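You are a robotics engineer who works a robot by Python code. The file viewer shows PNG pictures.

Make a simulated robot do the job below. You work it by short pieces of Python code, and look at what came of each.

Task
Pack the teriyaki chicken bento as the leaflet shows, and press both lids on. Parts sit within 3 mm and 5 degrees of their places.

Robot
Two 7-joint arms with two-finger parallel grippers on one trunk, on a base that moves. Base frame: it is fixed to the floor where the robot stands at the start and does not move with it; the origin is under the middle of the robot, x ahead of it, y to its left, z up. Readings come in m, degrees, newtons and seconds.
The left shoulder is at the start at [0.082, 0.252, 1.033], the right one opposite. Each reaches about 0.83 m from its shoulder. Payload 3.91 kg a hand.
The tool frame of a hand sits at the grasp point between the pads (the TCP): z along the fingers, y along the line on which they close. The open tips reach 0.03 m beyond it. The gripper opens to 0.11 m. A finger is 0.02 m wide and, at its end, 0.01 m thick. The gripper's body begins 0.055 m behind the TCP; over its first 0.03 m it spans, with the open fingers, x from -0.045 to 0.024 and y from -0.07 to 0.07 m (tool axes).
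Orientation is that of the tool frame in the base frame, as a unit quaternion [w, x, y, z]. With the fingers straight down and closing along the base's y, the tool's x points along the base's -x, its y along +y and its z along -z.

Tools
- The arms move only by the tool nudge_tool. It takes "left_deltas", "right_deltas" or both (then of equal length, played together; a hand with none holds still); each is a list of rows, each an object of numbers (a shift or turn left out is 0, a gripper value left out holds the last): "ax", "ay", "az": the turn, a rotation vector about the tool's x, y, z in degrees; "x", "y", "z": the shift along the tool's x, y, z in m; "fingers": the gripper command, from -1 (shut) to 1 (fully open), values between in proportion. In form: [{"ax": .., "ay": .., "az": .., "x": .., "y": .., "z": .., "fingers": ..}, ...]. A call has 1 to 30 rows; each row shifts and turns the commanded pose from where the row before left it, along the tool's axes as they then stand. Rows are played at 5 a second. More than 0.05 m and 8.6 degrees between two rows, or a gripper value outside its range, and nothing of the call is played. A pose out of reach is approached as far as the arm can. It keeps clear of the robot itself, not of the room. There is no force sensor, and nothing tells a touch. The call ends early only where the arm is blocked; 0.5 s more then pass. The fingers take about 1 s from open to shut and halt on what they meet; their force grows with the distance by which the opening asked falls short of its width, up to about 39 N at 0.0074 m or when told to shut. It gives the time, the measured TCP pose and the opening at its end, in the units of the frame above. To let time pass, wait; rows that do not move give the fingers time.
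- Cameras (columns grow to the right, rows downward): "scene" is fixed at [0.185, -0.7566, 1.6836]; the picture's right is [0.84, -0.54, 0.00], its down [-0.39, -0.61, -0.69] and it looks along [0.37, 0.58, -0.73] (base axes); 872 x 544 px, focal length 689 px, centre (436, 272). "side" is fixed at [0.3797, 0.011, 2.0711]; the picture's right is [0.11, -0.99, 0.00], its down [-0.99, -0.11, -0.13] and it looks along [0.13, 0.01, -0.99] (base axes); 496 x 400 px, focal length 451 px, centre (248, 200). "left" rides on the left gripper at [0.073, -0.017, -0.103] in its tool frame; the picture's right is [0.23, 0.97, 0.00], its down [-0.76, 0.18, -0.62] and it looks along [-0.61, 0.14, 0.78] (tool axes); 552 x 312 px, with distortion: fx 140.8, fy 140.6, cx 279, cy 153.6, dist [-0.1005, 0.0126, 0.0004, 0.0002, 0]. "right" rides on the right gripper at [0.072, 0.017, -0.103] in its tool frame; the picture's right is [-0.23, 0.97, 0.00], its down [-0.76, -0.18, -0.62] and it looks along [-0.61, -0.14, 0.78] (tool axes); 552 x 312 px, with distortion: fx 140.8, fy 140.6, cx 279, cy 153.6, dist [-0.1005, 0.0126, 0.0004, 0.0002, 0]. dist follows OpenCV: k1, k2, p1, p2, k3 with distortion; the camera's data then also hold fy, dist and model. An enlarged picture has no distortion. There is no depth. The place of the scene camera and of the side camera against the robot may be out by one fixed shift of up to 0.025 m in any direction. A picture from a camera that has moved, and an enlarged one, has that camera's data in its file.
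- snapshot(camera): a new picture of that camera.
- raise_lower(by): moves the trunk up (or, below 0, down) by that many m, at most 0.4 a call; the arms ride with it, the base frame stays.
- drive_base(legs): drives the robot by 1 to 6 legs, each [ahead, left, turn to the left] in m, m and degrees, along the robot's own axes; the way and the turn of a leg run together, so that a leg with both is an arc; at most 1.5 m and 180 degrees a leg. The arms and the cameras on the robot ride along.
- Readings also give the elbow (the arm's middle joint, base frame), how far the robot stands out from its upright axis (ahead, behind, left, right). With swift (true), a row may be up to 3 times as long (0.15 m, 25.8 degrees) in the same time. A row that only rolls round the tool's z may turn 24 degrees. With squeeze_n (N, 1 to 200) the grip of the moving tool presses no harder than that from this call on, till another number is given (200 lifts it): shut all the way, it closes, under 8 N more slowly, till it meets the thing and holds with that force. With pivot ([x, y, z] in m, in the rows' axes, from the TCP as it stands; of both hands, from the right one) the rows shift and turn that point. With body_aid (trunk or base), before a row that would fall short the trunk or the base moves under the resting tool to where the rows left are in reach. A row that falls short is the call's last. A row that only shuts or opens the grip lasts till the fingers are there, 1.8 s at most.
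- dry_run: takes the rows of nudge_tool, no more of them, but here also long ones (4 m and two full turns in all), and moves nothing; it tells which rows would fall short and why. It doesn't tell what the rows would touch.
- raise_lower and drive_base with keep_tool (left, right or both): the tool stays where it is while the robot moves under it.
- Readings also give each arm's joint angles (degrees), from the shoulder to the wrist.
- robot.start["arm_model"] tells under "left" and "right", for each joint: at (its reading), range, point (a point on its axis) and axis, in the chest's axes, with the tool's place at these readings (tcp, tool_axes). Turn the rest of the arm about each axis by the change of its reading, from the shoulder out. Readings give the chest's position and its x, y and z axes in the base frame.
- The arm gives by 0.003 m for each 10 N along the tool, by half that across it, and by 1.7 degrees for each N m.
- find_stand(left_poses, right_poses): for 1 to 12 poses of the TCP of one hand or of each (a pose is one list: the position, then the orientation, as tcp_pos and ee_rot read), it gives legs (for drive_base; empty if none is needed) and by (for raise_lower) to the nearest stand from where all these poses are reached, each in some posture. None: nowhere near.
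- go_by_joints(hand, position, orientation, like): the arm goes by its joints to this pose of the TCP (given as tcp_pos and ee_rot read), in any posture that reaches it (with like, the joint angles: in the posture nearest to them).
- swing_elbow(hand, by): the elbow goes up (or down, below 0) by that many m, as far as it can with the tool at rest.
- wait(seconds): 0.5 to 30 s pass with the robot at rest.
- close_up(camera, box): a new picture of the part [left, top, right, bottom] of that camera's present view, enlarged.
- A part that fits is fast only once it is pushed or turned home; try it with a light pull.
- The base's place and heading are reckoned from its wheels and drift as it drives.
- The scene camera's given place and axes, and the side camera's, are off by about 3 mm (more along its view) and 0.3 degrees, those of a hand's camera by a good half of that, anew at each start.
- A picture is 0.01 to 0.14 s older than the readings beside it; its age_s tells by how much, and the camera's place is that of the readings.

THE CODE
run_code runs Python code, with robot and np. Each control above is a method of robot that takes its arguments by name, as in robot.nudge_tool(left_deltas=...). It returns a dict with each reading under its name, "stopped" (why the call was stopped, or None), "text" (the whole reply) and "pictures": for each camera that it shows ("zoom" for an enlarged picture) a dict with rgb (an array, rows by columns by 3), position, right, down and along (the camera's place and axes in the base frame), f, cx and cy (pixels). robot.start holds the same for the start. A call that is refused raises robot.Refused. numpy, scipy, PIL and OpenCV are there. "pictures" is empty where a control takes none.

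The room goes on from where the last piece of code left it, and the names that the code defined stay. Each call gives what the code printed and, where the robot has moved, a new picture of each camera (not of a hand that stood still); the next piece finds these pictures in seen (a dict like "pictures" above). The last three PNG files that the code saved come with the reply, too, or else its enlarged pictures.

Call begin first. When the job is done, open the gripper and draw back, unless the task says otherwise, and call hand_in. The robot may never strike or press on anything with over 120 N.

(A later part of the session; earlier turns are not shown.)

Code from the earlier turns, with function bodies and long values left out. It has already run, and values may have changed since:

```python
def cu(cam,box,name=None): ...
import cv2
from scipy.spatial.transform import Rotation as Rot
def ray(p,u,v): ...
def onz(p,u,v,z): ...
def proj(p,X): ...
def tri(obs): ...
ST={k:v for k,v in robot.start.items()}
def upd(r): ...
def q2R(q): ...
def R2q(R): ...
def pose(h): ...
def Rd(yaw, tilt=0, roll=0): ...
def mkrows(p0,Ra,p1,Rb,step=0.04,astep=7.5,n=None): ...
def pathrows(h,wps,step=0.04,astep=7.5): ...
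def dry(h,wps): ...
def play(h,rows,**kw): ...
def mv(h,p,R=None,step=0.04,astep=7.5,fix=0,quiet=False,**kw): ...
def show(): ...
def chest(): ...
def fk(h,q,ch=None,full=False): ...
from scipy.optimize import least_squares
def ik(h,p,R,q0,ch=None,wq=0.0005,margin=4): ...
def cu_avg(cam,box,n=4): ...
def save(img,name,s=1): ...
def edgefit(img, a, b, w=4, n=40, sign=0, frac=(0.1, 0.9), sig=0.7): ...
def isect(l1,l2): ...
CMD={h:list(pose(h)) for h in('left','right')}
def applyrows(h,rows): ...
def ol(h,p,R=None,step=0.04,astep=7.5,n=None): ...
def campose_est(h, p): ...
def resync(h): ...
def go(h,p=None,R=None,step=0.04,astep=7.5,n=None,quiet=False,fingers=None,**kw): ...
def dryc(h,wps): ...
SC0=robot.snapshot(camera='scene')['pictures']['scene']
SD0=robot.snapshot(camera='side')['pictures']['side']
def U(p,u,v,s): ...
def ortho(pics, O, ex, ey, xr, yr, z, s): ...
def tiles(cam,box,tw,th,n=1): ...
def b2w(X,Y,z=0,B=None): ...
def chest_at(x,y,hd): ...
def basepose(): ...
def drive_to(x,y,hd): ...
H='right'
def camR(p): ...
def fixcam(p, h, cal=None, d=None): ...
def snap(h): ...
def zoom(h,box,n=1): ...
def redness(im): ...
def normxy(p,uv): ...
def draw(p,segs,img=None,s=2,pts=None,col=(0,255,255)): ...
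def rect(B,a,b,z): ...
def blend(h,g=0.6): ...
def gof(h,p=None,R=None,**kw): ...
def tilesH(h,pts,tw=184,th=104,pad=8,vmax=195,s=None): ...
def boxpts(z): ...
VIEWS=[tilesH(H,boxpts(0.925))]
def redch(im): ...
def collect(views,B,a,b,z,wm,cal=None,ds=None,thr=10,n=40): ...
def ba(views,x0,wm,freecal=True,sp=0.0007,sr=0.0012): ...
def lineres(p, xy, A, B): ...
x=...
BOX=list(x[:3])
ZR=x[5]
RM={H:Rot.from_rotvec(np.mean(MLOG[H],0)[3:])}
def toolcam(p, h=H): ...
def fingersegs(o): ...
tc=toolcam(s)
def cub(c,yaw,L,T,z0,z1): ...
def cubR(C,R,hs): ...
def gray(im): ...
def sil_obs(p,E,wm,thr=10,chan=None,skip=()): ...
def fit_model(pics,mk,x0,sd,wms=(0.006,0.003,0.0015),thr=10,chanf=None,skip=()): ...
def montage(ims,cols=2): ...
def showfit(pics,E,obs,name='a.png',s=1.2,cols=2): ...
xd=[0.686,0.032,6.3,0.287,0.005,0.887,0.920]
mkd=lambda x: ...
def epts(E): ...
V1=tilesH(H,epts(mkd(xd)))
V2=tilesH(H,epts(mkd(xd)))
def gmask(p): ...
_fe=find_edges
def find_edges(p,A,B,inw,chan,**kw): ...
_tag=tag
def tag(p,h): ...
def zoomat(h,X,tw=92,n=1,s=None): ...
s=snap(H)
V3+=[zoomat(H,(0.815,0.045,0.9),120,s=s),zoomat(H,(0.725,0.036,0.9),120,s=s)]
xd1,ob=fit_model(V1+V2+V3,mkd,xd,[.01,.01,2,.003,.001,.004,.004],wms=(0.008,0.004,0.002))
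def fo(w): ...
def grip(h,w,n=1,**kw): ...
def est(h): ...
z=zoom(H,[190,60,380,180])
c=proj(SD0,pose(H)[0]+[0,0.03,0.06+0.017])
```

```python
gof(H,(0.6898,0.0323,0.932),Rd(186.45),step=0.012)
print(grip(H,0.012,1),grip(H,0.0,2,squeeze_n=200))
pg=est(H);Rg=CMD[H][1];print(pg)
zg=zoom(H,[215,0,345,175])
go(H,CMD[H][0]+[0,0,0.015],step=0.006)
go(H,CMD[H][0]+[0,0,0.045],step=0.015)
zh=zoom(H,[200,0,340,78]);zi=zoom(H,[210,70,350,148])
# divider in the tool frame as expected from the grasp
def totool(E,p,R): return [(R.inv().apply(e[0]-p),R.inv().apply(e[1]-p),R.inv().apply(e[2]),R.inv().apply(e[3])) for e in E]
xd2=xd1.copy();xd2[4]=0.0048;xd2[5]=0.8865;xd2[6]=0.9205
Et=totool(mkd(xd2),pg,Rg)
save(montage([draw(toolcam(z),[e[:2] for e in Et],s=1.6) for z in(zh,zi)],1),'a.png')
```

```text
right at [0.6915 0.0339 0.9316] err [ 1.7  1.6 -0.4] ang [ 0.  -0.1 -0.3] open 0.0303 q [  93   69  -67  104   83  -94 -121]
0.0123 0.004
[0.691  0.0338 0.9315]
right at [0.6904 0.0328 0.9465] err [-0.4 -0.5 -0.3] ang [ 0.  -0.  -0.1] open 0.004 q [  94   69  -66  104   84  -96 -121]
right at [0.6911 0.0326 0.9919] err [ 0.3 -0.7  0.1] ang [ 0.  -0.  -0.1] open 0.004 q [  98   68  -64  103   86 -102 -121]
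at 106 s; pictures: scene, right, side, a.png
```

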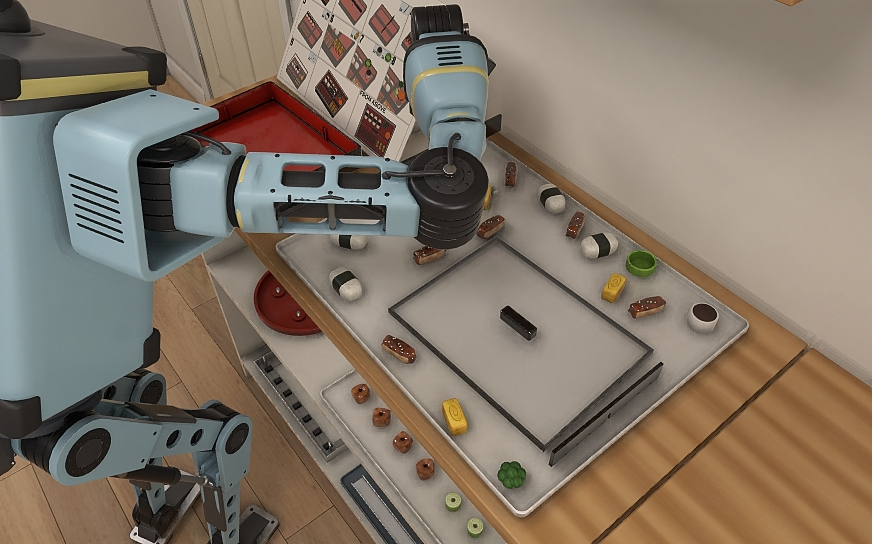

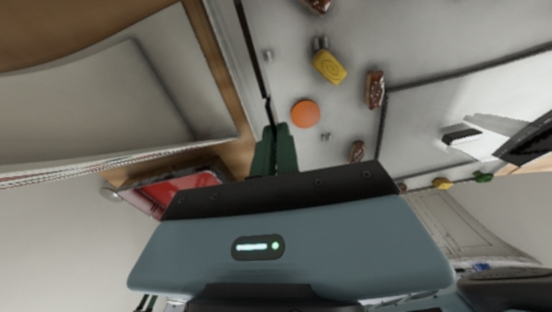

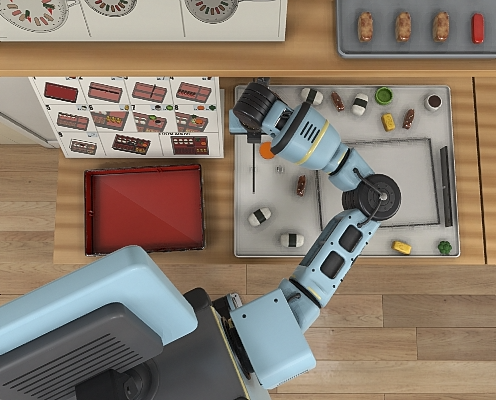

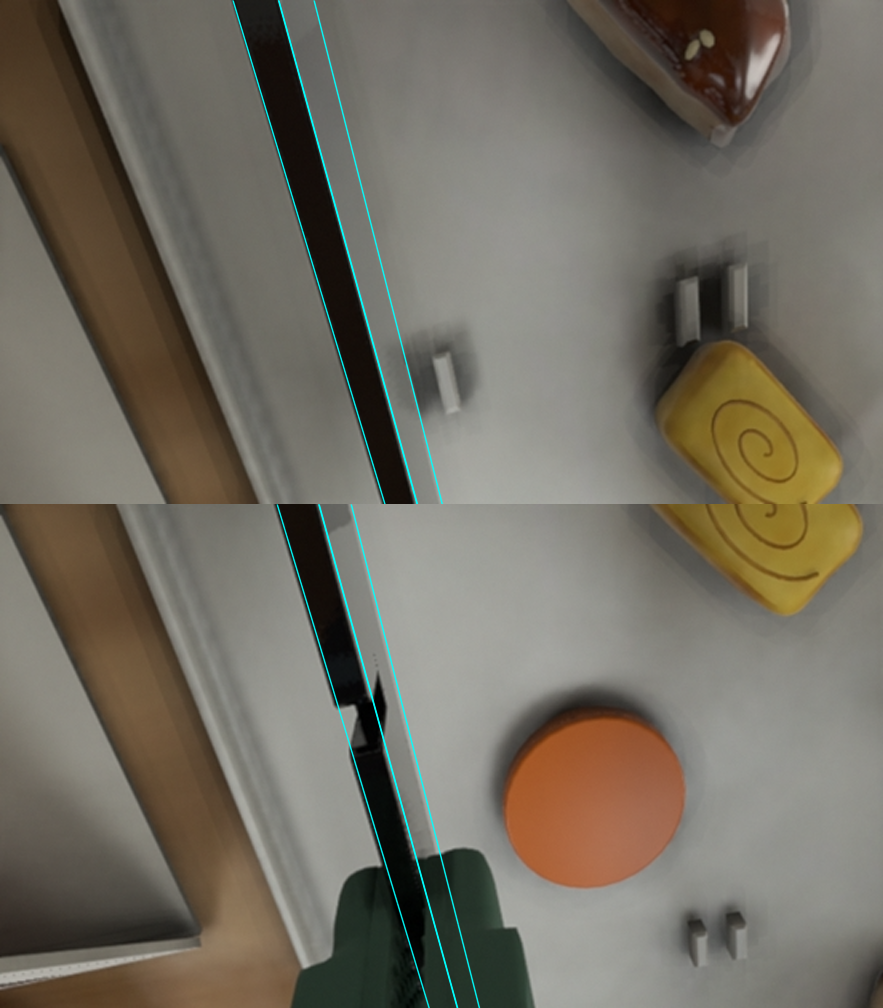

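```python
def inhand_plate(zs,ztop,T=0.0048,xr=(0.015,0.11)):
    pts={1:[],-1:[]}
    for z in zs:
        t=toolcam(z);ch=-gray(z['rgb'])
        for sg in(1,-1):
            uv=find_edges(t,np.array([xr[0],sg*T/2,ztop]),np.array([xr[1],sg*T/2,ztop]),np.array([0,-sg,0.]),ch,wm=0.002,n=50,thr=15)
            pts[sg]+=[onz(t,u,v,ztop) for u,v in uv]
    out=[]
    for sg in(1,-1):
        P=np.array(pts[sg]);k=np.ones(len(P),bool)
        for i in range(3):
            c=np.polyfit(P[k,0],P[k,1],1);r=P[:,1]-np.polyval(c,P[:,0]);k=np.abs(r)<max(5e-5,3*np.median(np.abs(r)))
        out.append(c);print('edge',sg,'slope deg',np.degrees(c[0]).round(2),'y0 mm',(c[1]*1000).round(2),len(P),r[k].std()*1000)
    return out
inhand_plate([zh,zi],0.011)
t=toolcam(zi)
for uv in[(337,706-504),(367,701-504),(350,751-504),(381,747-504)]: print(onz(*U(t,*uv,1.6),0.011))
# slots from the calibration views
DS=x[12:].reshape(-1,6)
VC=[[fixcam(p,H,None,DS[i]) for p in V] for i,V in enumerate(VIEWS)]
a=np.radians(BOX[2]);ex=(np.sin(a),-np.cos(a));ey=(np.cos(a),np.sin(a))
ims=[]
for (X,Y),vis in [((-0.14,0),(8,2,12)),((0.14,0),(9,6,13)),((0.039,0.10),(13,12,9)),((0.039,-0.10),(7,4,9))]:
    for vi in vis:
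        im=ortho(VC[vi],b2w(X,Y),ex,ey,(-0.016,0.016),(-0.016,0.016),0.914,9000);im=np.clip(im*2.0,0,255).astype(np.uint8)
        im[144,::6]=(0,255,255);im[::6,144]=(0,255,255);ims.append(im)
save(montage(ims,3),'a.png')
```

```text
edge 1 slope deg 0.1 y0 mm 3.2 50 0.023363694401435493
edge -1 slope deg 0.06 y0 mm -1.57 48 0.017193808109541756
[ 0.0427 -0.0012  0.011 ]
[0.0424 0.003  0.011 ]
[ 0.0364 -0.0012  0.011 ]
[0.036  0.0032 0.011 ]
at 106 s; pictures: a.png
```

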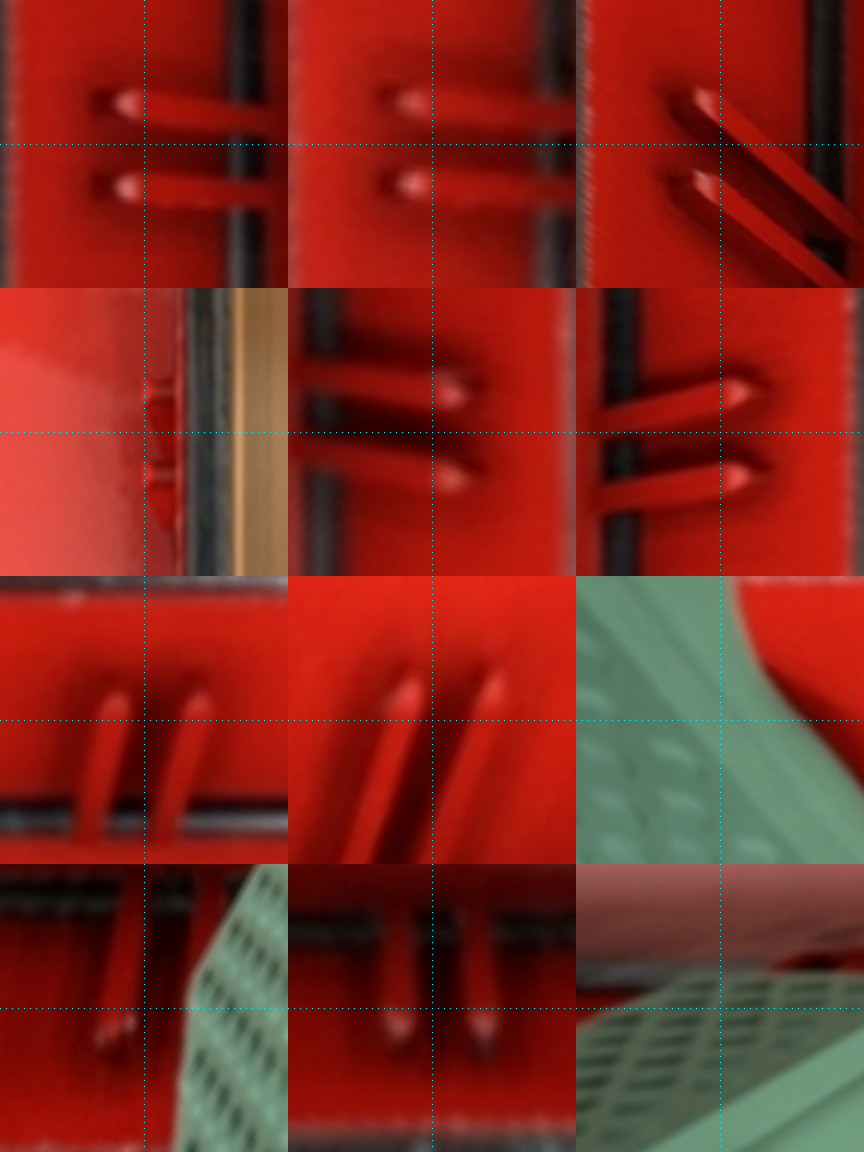

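```python
BA_,BB_=x[3],x[4]
def locate(h=H,tw=150,verbose=True,spos=0.002,syaw=0.003,stilt=0.0012,wms=(0.004,0.002),pics=None):
    V=tilesH(h,np.vstack([np.linspace(a,b,15) for a,b,_ in rect(BOX,BA_,BB_,ZR)]),tw=tw,th=tw*312/552,vmax=200) if pics is None else pics
    d=np.zeros(6);sg=rect(BOX,BA_,BB_,ZR)
    for wm in wms:
        obs=collect([V],BOX,BA_,BB_,ZR,wm,None,[d])
        def f(d,raw=False):
            r=np.concatenate([lineres(fixcam(p,h,None,d),xy,*sg[si][:2]) for vi,p,si,xy,uv in obs])
            if raw:return r
            c=max(0.0003,wm/8);return np.r_[np.sign(r)*np.sqrt(np.log1p((r/c)**2))*c/0.0007,d/np.r_[spos,spos,0.0008,stilt,stilt,syaw]]
        d=least_squares(f,d,x_scale=1e-3).x
    r=f(d,True);q=fixcam(V[0],h,None,d);Rc=np.c_[q['right'],q['down'],q['along']];t=toolcam(V[0],h);Rt=np.c_[t['right'],t['down'],t['along']]
    R=Rot.from_matrix(Rc@Rt.T);p=q['position']-R.apply(t['position'])
    if verbose: print('locate: d',np.round(d*1000,1),'n',[int(sum(len(o[3]) for o in obs if o[2]==i)) for i in range(4)],'med',round(np.median(np.abs(r))*1000,2))
    global LV;LV=[fixcam(v,h,None,d) for v in V]
    return p,R
def w2b(P,B=None):
    B=BOX if B is None else B;a=np.radians(B[2]);d=np.array(P[:2])-B[:2]
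    return np.array([d[0]*np.sin(a)-d[1]*np.cos(a),d[0]*np.cos(a)+d[1]*np.sin(a),P[2]])
def noimg(): pass
wps=[((0.54,0.016,1.005),Rd(186.45)),((0.51,0.08,1.005),Rd(140)),((0.49,0.2,1.005),Rd(BOX[2]+90)),(b2w(0,0,1.0),Rd(BOX[2]+90))]
if dryc(H,wps):
    for P,R in wps:
        if not gof(H,P,R,step=0.03,astep=6):break
# divider ends (bottom) in the tool frame
DE=np.array([[-0.0008+0.1437,0.0010,0.045],[-0.0008-0.1437,0.0006,0.045]])
p,R=locate()
print([np.round(w2b(p+R.apply(e))*1000,1) for e in DE])
save(montage([draw(v,rect(BOX,BA_,BB_,ZR),s=1) for v in LV]),'a.png')
```

```text
every row is in reach
right at [0.5402 0.0165 1.0064] err [0.2 0.5 1.4] ang [ 0.  -0.1 -0.3] open 0.004 q [  95   81  -59  136   96 -100  -99]
right at [0.5098 0.0801 1.0043] err [-0.2  0.1 -0.7] ang [ 0.1 -0.   0. ] open 0.004 q [ 101   66  -64  138   95 -103  -38]
right at [0.4883 0.1973 1.0045] err [-1.7 -2.7 -0.5] ang [-0.   0.3  0. ] open 0.004 q [ 108   43  -73  126   93 -103   15]
right at [0.4788 0.2888 0.999 ] err [ 0.1  0.2 -1. ] ang [ 0.  -0.2  0.2] open 0.004 q [ 111   28  -79  112   90 -100   16]
locate: d [ 1.   0.2 -0.3  0.5  0.   1.2] n [57, 0, 40, 0] med 0.17
[array([142. ,  -0.2, 953.5]), array([-145.4,   -1.2,  954.3])]
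at 113 s; pictures: scene, right, side, a.png
```

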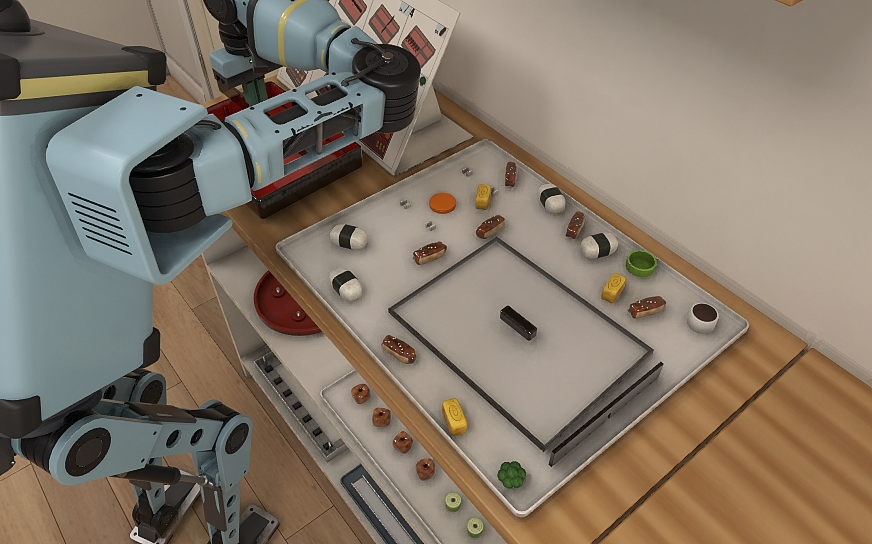

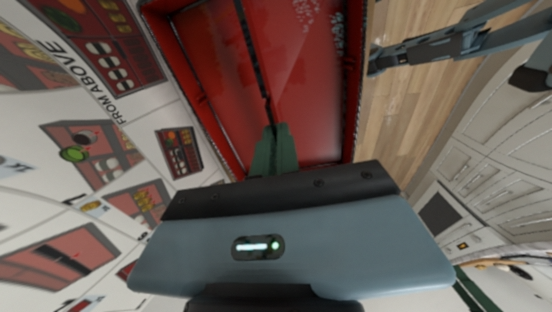

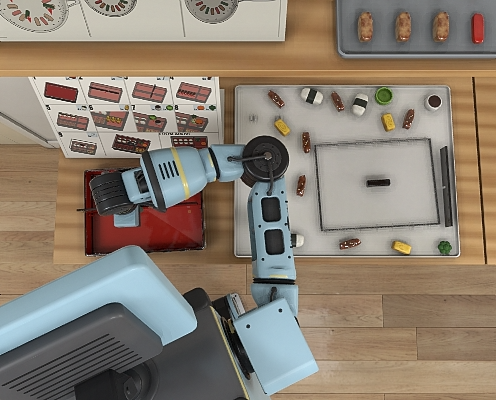

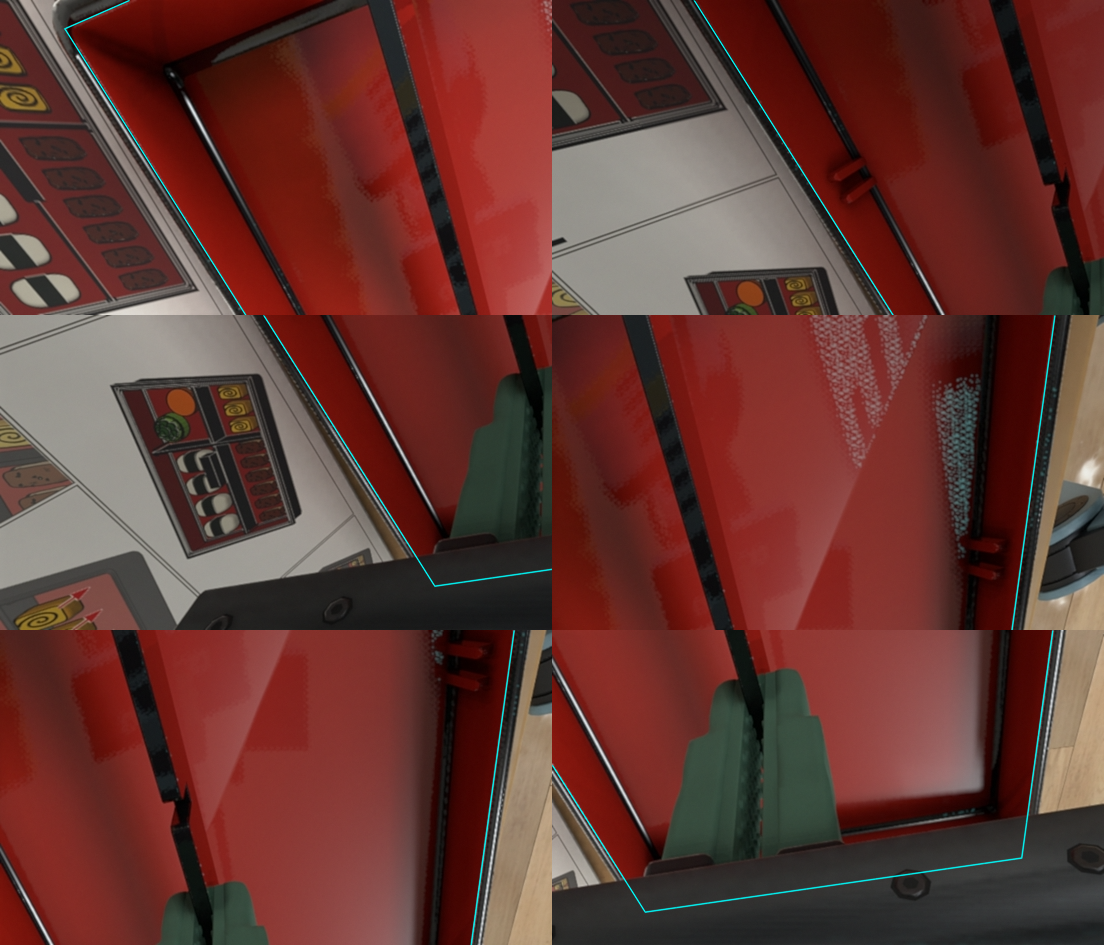

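```python
def bvec(dX,dY,dz=0): return b2w(dX,dY,dz)-b2w(0,0,0)
def bax():
    a=np.radians(BOX[2]);return (np.sin(a),-np.cos(a)),(np.cos(a),np.sin(a))
def ribviews(V,locs,z=0.914,hw=0.016):
    ims=[]
    for X,Y in locs:
        im=ortho(V,b2w(X,Y),*bax(),(-hw,hw),(-hw,hw),z,9000);im=np.clip(im*2.0,0,255).astype(np.uint8);c=int(hw*9000)
        im[c,::6]=(0,255,255);im[::6,c]=(0,255,255);ims.append(im)
    return ims
r1=ribviews(LV,[(0.0402,0.102),(0.0402,-0.102)])
go(H,CMD[H][0]+bvec(0.0013,0.0006,-0.022),Rot.from_euler('z',-0.15,degrees=True)*CMD[H][1],step=0.008)
p,R=locate()
print([np.round(w2b(p+R.apply(e))*1000,1) for e in DE])
save(montage(r1+ribviews(LV,[(0.0402,0.102),(0.0402,-0.102)]),4),'a.png')
c=proj(SD0,b2w(-0.145,0,0.945));z1=cu_avg('side',[c[0]-30,c[1]-24,c[0]+30,c[1]+24],3)
c=proj(SC0,b2w(0.145,0,0.945));z2=cu_avg('scene',[c[0]-60,c[1]-38,c[0]+60,c[1]+38],3)
save(montage([z1['rgb'],z2['rgb']]),'b.png')
```

```text
right at [0.48   0.2877 0.9773] err [ 0.4  0.2 -0.1] ang [ 0.2 -0.1  0.4] open 0.004 q [110  28 -81 112  88 -97  16]
locate: d [ 0.4  0.1 -0.8  0.2  0.1  1.3] n [42, 0, 32, 0] med 0.17
[array([143.3,   0.9, 931.7]), array([-144.1,   -0.7,  932.9])]
at 114 s; pictures: scene, right, side, a.png, b.png
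```

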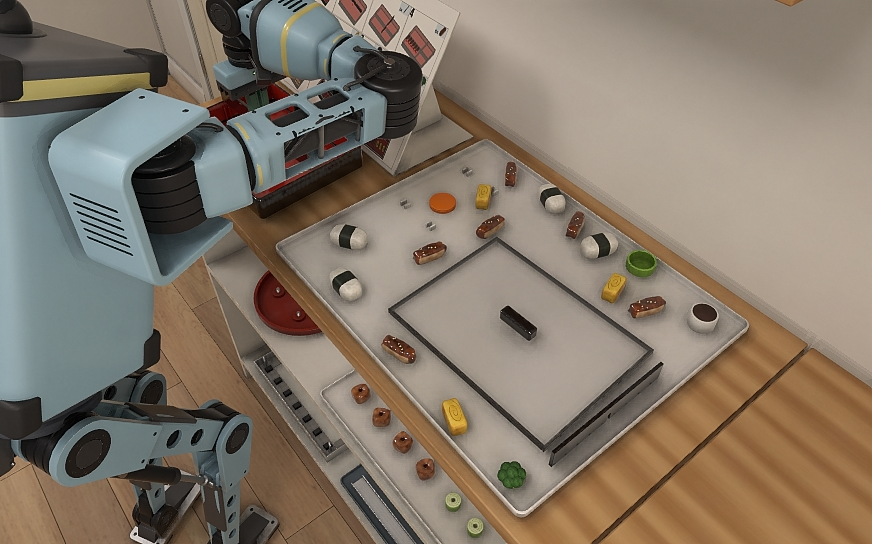

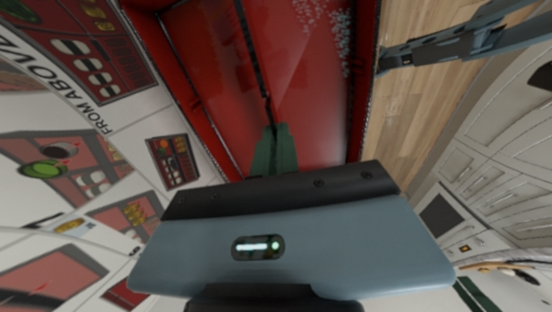

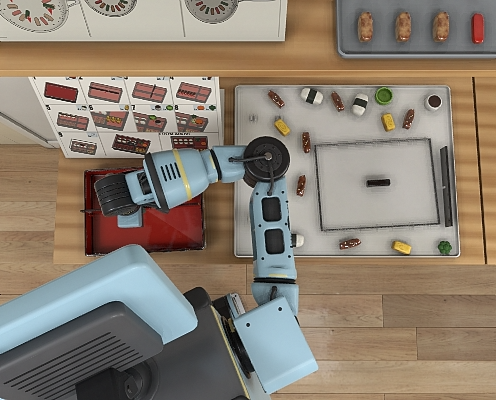

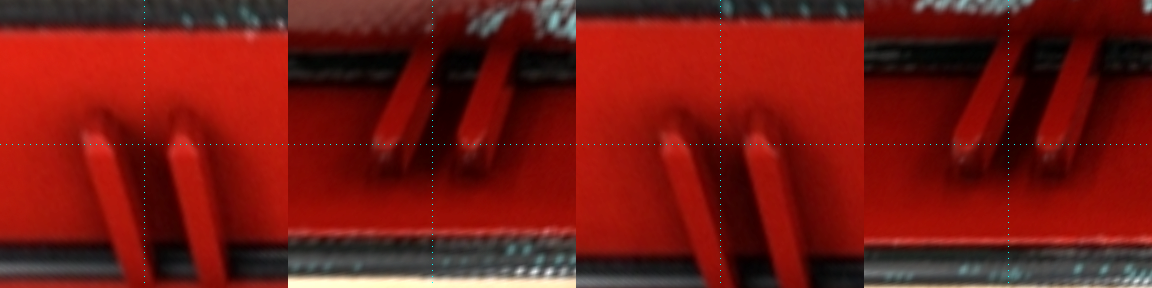

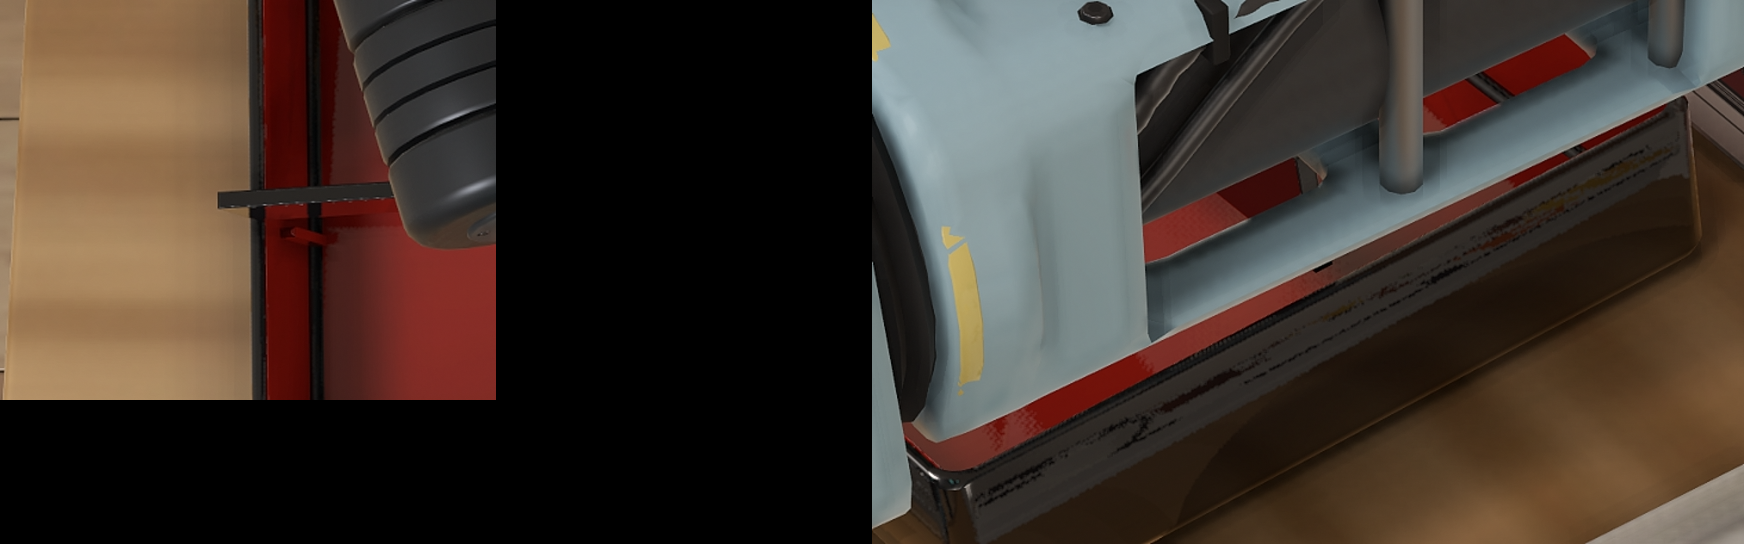

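```python
def rz(a): return Rot.from_euler('z',a,degrees=True)
go(H,CMD[H][0]+[0,0,-0.002],rz(-0.3)*CMD[H][1])
p,R=locate();print([np.round(w2b(p+R.apply(e))*1000,1) for e in DE])
go(H,CMD[H][0]+[0,0,-0.012],step=0.003)
p,R=locate();print([np.round(w2b(p+R.apply(e))*1000,1) for e in DE])
zi2=zoom(H,[210,70,350,148])
save(montage(ribviews(LV,[(0.0402,0.102),(0.0402,-0.102)])+[draw(toolcam(zi2),[e[:2] for e in Et],s=1)],3),'a.png')
```

```text
right at [0.4796 0.2891 0.9761] err [0.  1.6 0.7] ang [0.2 0.  0.2] open 0.004 q [110  28 -81 112  88 -97  16]
locate: d [-0.4 -0.1 -0.1  0.4  0.1  1.4] n [42, 0, 33, 0] med 0.19
[array([142.8,  -0.8, 930.4]), array([-144.6,    0.3,  931.2])]
right at [0.478  0.2884 0.9673] err [-1.6  0.9  3.9] ang [1.3 0.  0. ] open 0.0042 q [109  29 -82 113  86 -96  16]
locate: d [0.5 0.1 0.  0.4 0.  0.2] n [66, 0, 32, 0] med 0.16
[array([142.8,  -1.4, 919.1]), array([-144.6,    0.2,  925.9])]
at 116 s; pictures: scene, right, side, a.png
```

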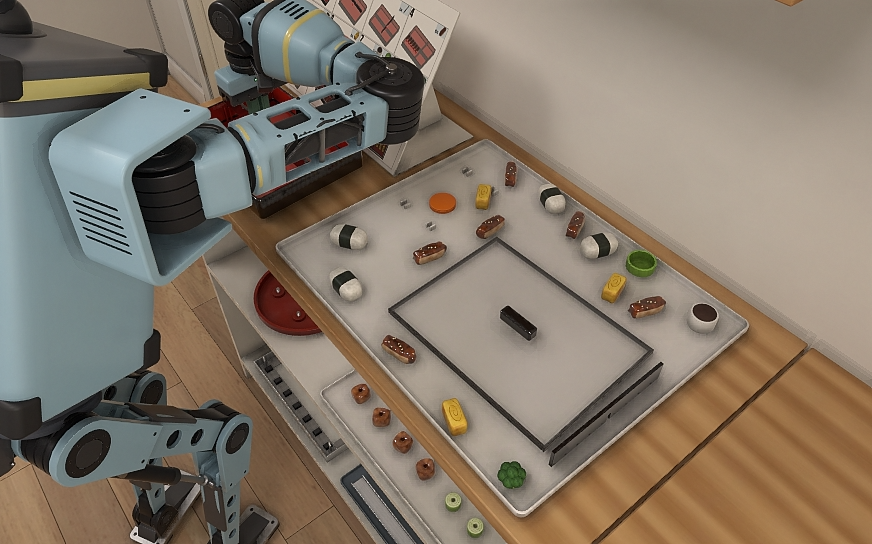

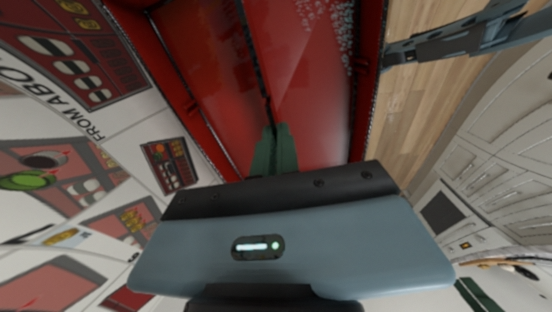

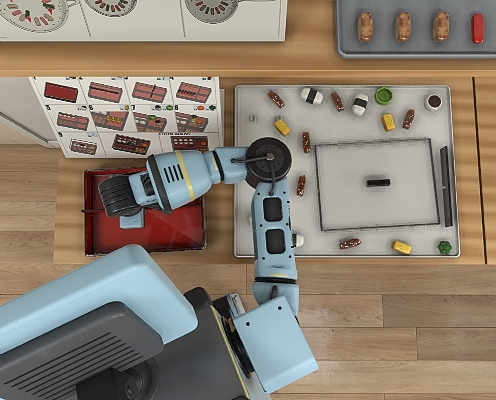

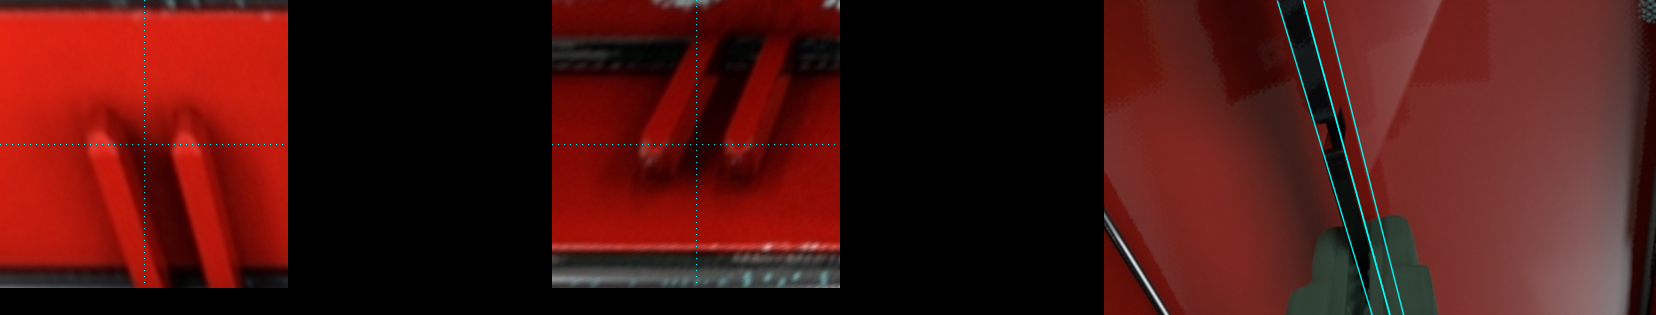

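```python
go(H,CMD[H][0]+[0,0,0.014],step=0.007)
p,R=locate();print([np.round(w2b(p+R.apply(e))*1000,1) for e in DE])
za=zoom(H,[235,75,305,130],3);zb=zoom(H,[200,0,340,78],2)
inhand_plate([zb],0.011)
def orthoT(z,zt,xr,yr,s=12000):
    t=toolcam(z);t.pop('h',None)
    im=ortho([t],(0,0),(1,0),(0,1),xr,yr,zt,s);return im
ims=[orthoT(z,0.011,(0.015,0.06),(-0.008,0.012)) for z in(zi,zi2,za)]
ims=[np.clip(i*2.2,0,255).astype(np.uint8) for i in ims]
for i in ims: i[::6,int((0.0394-0.015)*12000)]=(0,255,255)
save(montage(ims,1),'a.png')
c=proj(SD0,b2w(-0.145,0,0.945));z1=cu_avg('side',[c[0]-30,c[1]-24,c[0]+30,c[1]+24],3);save(z1['rgb'],'b.png')
```

```text
right at [0.477  0.2883 0.9772] err [-2.6  0.8 -0.2] ang [0.1 0.  0. ] open 0.0039 q [110  28 -81 113  88 -98  17]
locate: d [ 0.   0.  -0.3  0.3  0.1  0.4] n [43, 0, 34, 0] med 0.16
[array([143. ,  -3. , 932.4]), array([-144.4,   -1.8,  933.2])]
edge 1 slope deg -0.64 y0 mm 4.27 19 0.08005183634710565
edge -1 slope deg 0.37 y0 mm -1.65 25 0.018084296907961907
at 116 s; pictures: scene, right, side, a.png, b.png
```

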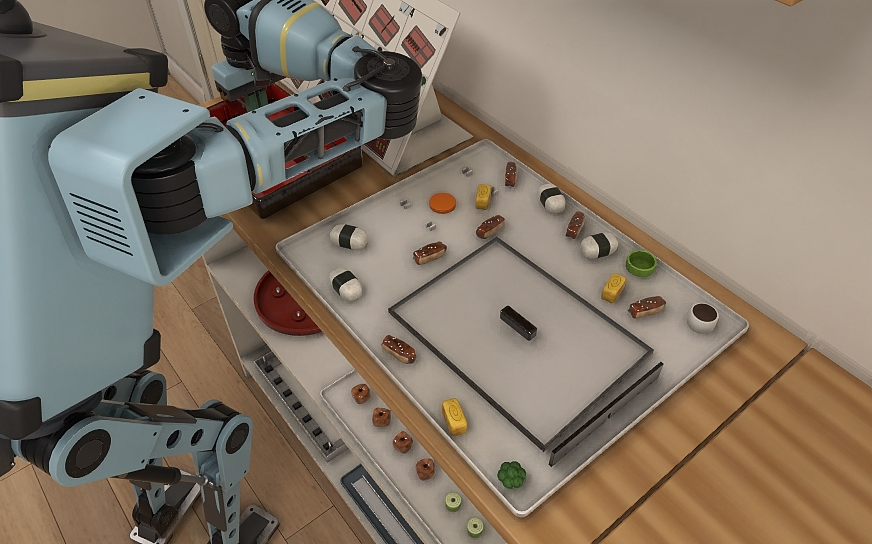

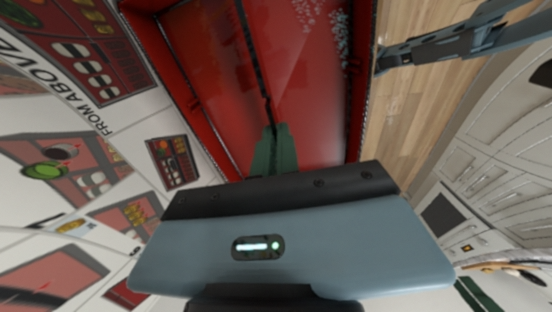

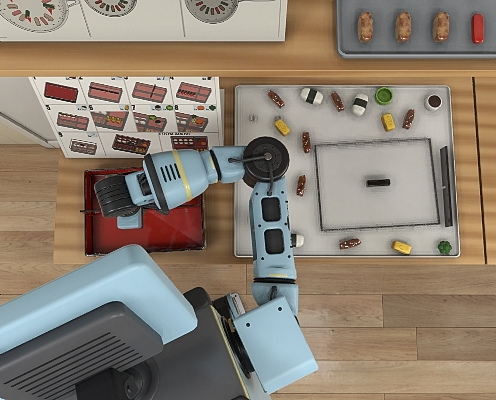

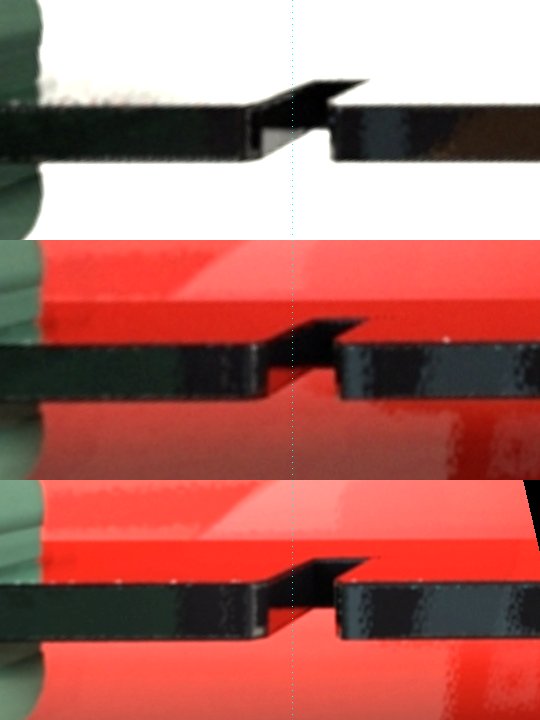

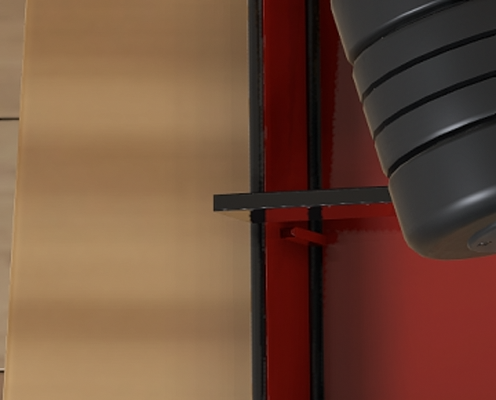

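```python
piv=np.array([0,0,0.02]);Rp=Rot.from_euler('y',-1.7,degrees=True)
DE2=Rp.apply(DE-piv)+piv;print(DE2)
def ends(DE_):
    p,R=locate(verbose=False);E=np.array([w2b(p+R.apply(e)) for e in DE_]);print('ends',np.round(E*1000,1).tolist());return E
E=ends(DE2)
def corr(E,tx=0.0,dz=0,ty=0.0,gyaw=1.0,step=0.004):
    c=E.mean(0);d=E[0]-E[1];ang=np.degrees(np.arctan2(d[1],d[0])) if abs(d[0])>abs(d[1]) else np.degrees(np.arctan2(-d[0],d[1]))
    if abs(ang)<0.15: ang=0
    return go(H,CMD[H][0]+bvec(tx-c[0],ty-c[1],dz),rz(-ang*gyaw)*CMD[H][1],step=step)
corr(E,tx=-0.0005);E=ends(DE2)
go(H,CMD[H][0]+[0,0,-0.005],step=0.003);E=ends(DE2)
save(montage(ribviews(LV,[(0.0402,0.102),(0.0402,-0.102)]),2),'a.png')
```

```text
[[ 0.1421  0.001   0.0492]
 [-0.1452  0.0006  0.0407]]
ends [[142.2, -3.0, 928.2], [-145.1, -1.8, 937.5]]
right at [0.4805 0.2869 0.9785] err [-1.6 -0.1  1.1] ang [ 0.1  0.  -0.2] open 0.0039 q [110  28 -81 112  88 -98  16]
ends [[144.6, -0.2, 928.2], [-142.7, 1.1, 937.2]]
right at [0.4811 0.2881 0.9727] err [-1.   1.1  0.3] ang [ 0.1  0.  -0.2] open 0.0039 q [110  28 -81 112  88 -97  16]
ends [[142.7, 1.1, 923.9], [-144.5, 2.2, 933.2]]
at 118 s; pictures: scene, right, side, a.png
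```

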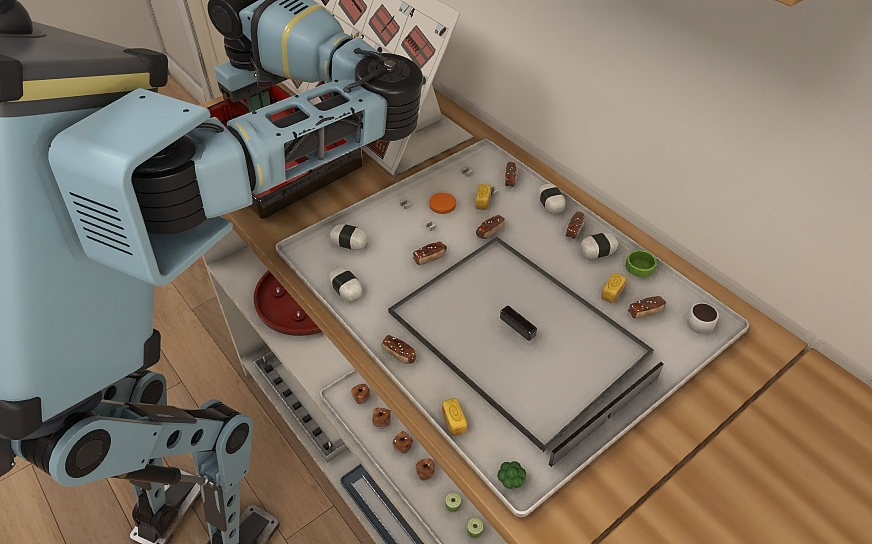

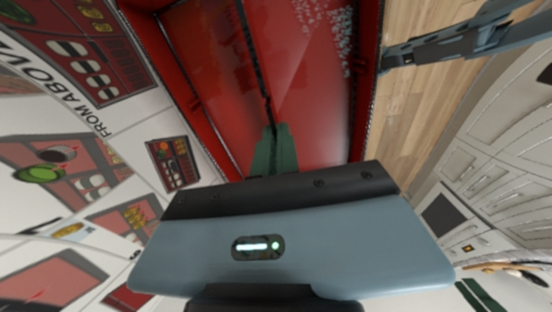

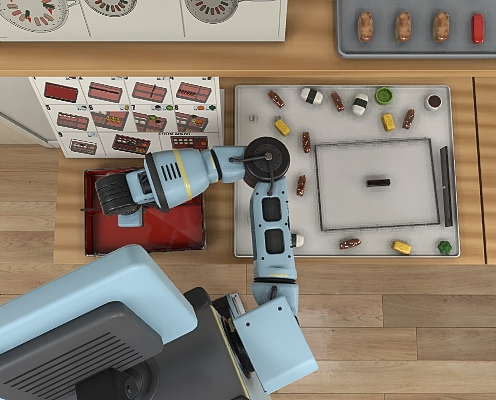

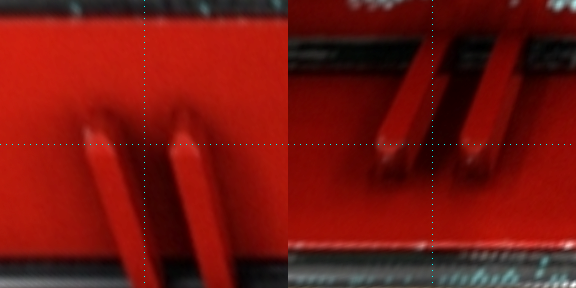

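```python
def visible_floor(p,A,B,inw):
    # a floor edge is seen only if its own wall does not hide it
    return (p['position']-A)@inw>0.01
xf=np.array([0.141,0.101,0.887])
for wm in(0.005,0.003,0.0015):
    ob=[]
    for V in VC:
        for p in V:
            ch=redch(p['rgb'])
            for si,(A,B_,inw) in enumerate(rect(BOX,*xf)):
                if not visible_floor(p,A,B_,inw): continue
                uv=find_edges(p,A,B_,inw,ch,wm=wm,n=40,thr=8)
                if len(uv)>3: ob.append((p,si,normxy(p,uv)))
    f=lambda v:np.concatenate([lineres(p,xy,*rect(BOX,*v)[si][:2]) for p,si,xy in ob])
    xf=least_squares(f,xf,loss='cauchy',f_scale=0.0004,x_scale=1e-3).x;print(xf,len(f(xf)),np.median(np.abs(f(xf))))
XF=xf.copy()
def boxsegs(B=None):
    B=BOX if B is None else B;return rect(B,BA_,BB_,ZR)+rect(B,*XF)
def boxobs(V,B,wm,d=None,floor=True):
    obs=[]
    for p in V:
        q=fixcam(p,p['h'],None,d);ch=redch(p['rgb'])
        for si,(A,B_,inw) in enumerate(boxsegs(B)):
            if si>3 and (not floor or not visible_floor(q,A,B_,inw)): continue
            uv=find_edges(q,A,B_,inw,ch,wm=wm if si<4 else min(wm,0.0025),n=50,thr=10)
            if len(uv)>=3: obs.append((p,si,normxy(p,uv),uv))
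    return obs
def toolpose(q,h=H):
    Rc=np.c_[q['right'],q['down'],q['along']];t=toolcam(q,h);Rt=np.c_[t['right'],t['down'],t['along']]
    R=Rot.from_matrix(Rc@Rt.T);return q['position']-R.apply(t['position']),R
def locate(h=H,tw=150,verbose=True,spos=0.002,syaw=0.003,stilt=0.0012,wms=(0.004,0.002),pics=None,floor=True):
    global LV,LOBS,LD
    V=tilesH(h,np.vstack([np.linspace(a,b,15) for a,b,_ in boxsegs()]),tw=tw,th=tw*312/552,vmax=195) if pics is None else pics
    d=np.zeros(6);sg=boxsegs()
    for k,wm in enumerate(wms):
        obs=boxobs(V,BOX,wm,d,floor and (k>0 or wm<0.0045))
        def f(d,raw=False):
            r=np.concatenate([lineres(fixcam(p,h,None,d),xy,*sg[si][:2]) for p,si,xy,uv in obs])
            if raw:return r
            c=max(0.0003,wm/8);return np.r_[np.sign(r)*np.sqrt(np.log1p((r/c)**2))*c/0.0007,d/np.r_[spos,spos,0.0008,stilt,stilt,syaw]]
        d=least_squares(f,d,x_scale=1e-3).x
    r=f(d,True);LV=[fixcam(v,h,None,d) for v in V];LOBS=obs;LD=d
    if verbose: print('locate: d',np.round(d*1000,1),'n',[int(sum(len(o[3]) for o in obs if o[1]==i)) for i in range(8)],'med',round(np.median(np.abs(r))*1000,2))
    return toolpose(LV[0],h)
def ends(DE_):
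    p,R=locate();E=np.array([w2b(p+R.apply(e)) for e in DE_]);print('ends',np.round(E*1000,1).tolist());return E
E=ends(DE2)
corr(E,tx=0.0002,gyaw=0.7);E=ends(DE2)
save(montage(ribviews(LV,[(0.0402,0.102),(0.0402,-0.102)]),2),'a.png')
```

```text
[0.1412 0.1011 0.8881] 3430 0.0001552396204298918
[0.1412 0.1011 0.8881] 3470 0.0001556532084026883
[0.1412 0.1011 0.8881] 3495 0.00013384670806125225
locate: d [ 0.1  0.3 -0.3 -0.  -0.   0.6] n [53, 0, 42, 0, 65, 11, 53, 0] med 0.11
ends [[142.5, 1.2, 923.7], [-144.7, 2.4, 933.0]]
right at [0.4796 0.2863 0.9738] err [-1.   0.9  1.4] ang [0.1 0.  0.3] open 0.0039 q [110  28 -81 112  88 -97  16]
locate: d [ 1.2  0.6 -0.   0.3 -0.2  0.1] n [52, 0, 43, 0, 68, 11, 52, 0] med 0.11
ends [[144.0, 1.3, 923.6], [-143.3, -0.1, 932.8]]
at 118 s; pictures: scene, side, a.png
```

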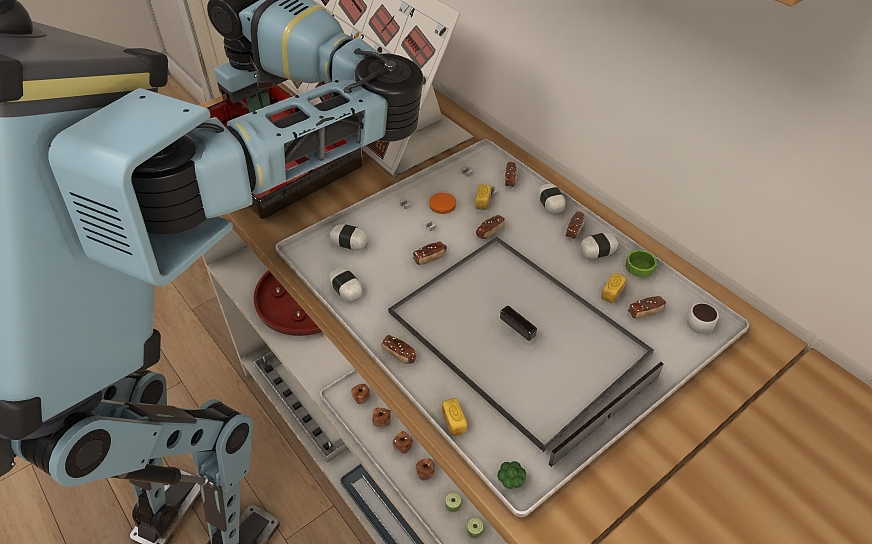

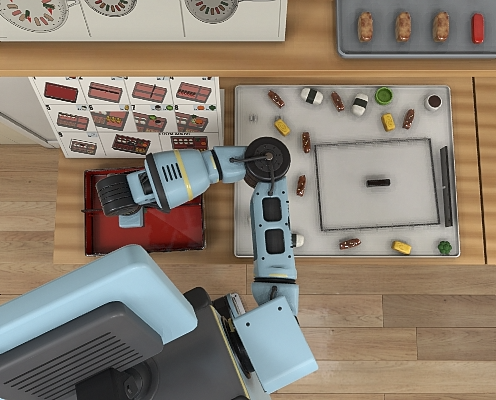

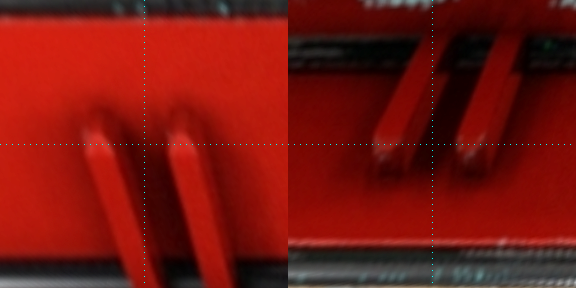

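```python
c=DE2.mean(0);p0,R0c=CMD[H];R1=R0c*Rp.inv()
go(H,p0+R0c.apply(c)-R1.apply(c)+bvec(0,-0.0004,-0.007),R1,n=4)
E=ends(DE2)
```

```text
right at [0.4791 0.2885 0.9659] err [-0.8  1.8  0.5] ang [0.2 0.1 0.2] open 0.0039 q [109  27 -82 112  87 -98  16]
locate: d [ 0.2  0.1 -0.3 -0.3 -0.1  1.6] n [50, 0, 40, 0, 62, 13, 52, 0] med 0.13
ends [[143.8, 0.2, 920.1], [-143.6, -1.0, 921.8]]
at 119 s; pictures: scene, right, side, 410_zoom.png, 411_zoom.png, 412_zoom.png
```

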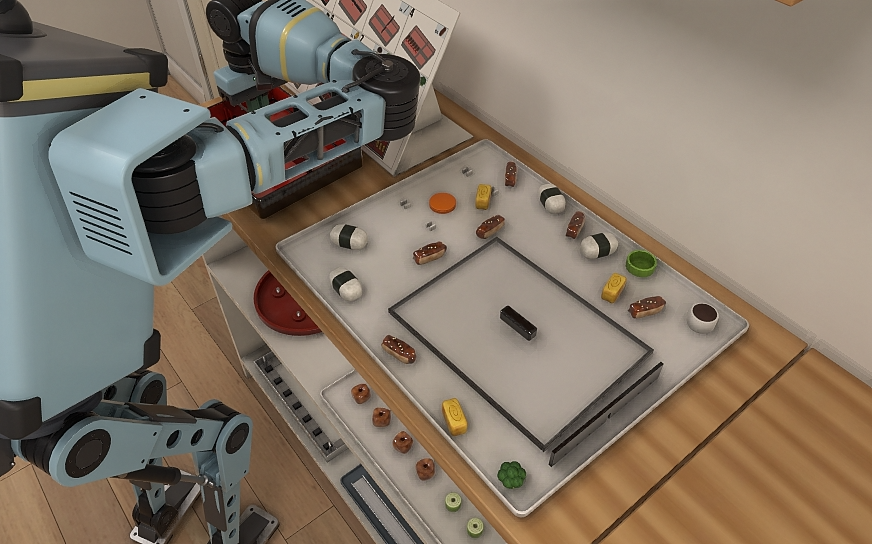

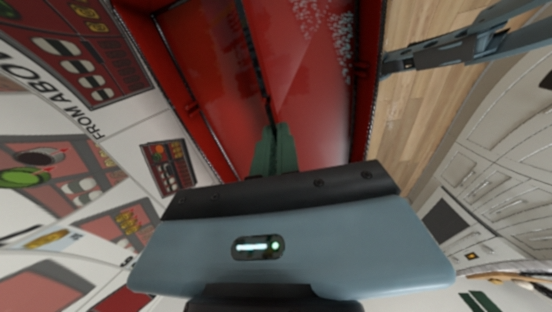

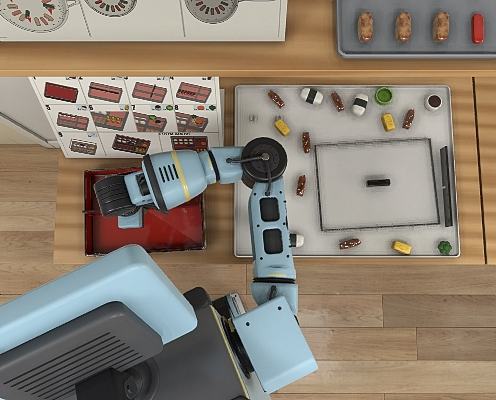

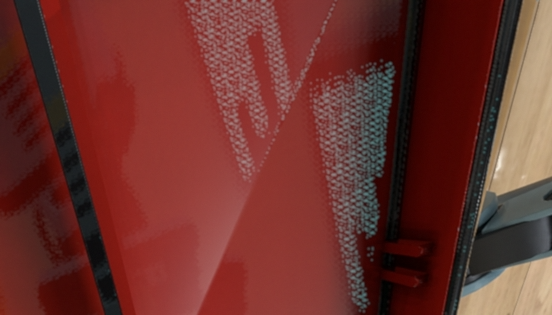

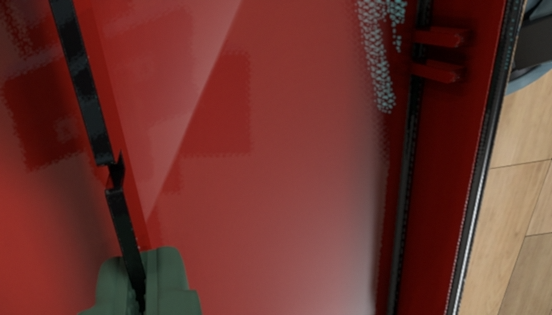

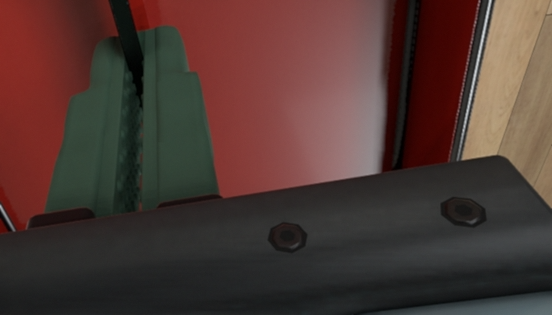

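```python
def guarded(h,dz,step=0.003,zlim=0.0022,alim=0.7,verbose=True):
    n=int(np.ceil(abs(dz)/step));log=[]
    pp,RR=pose(h);a0=(RR*CMD[h][1].inv()).as_rotvec()
    for i in range(n):
        rows=mkrows(CMD[h][0],CMD[h][1],CMD[h][0]+[0,0,dz/n],CMD[h][1],n=1)
        r=play(h,rows);applyrows(h,rows);pp,RR=pose(h)
        ez=pp[2]-CMD[h][0][2];a=np.degrees((RR*CMD[h][1].inv()).as_rotvec()-a0)
        if ez>zlim: # second reading through the camera
            ez=snap(h)['tcp'][2]-CMD[h][0][2]
        log.append(f'{CMD[h][0][2]*1000:.1f}:{ez*1000:+.1f}/{np.hypot(a[0],a[1]):.1f}')
        if ez>zlim or np.hypot(a[0],a[1])>alim or r.get('stopped'):
            print('contact',' '.join(log),np.round(a,1));return False
    if verbose: print('free',' '.join(log))
    return True
def blank(): save(np.zeros((4,4,3),np.uint8),'a.png')
go(H,CMD[H][0]+bvec(0,0.0004,-0.002))
ok=guarded(H,-0.012);E=ends(DE2)
if ok:
    ok=guarded(H,-0.016);E=ends(DE2)
c=proj(SD0,b2w(-0.145,0,0.93));z1=cu_avg('side',[c[0]-30,c[1]-24,c[0]+30,c[1]+24],3);save(z1['rgb'],'b.png')
```

```text
right at [0.4797 0.288  0.9637] err [-0.6  1.3  0.3] ang [0.2 0.1 0.2] open 0.0039 q [109  28 -82 112  87 -98  16]
contact 960.4:-0.0/0.0 957.4:+2.1/0.0 954.4:+2.2/0.0 [0. 0. 0.]
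locate: d [ 0.4  0.2 -1.1 -0.1  0.   1.5] n [77, 0, 36, 0, 110, 15, 47, 0] med 0.11
ends [[143.7, 0.2, 909.8], [-143.7, -0.9, 911.5]]
at 121 s; pictures: scene, right, side, b.png
```

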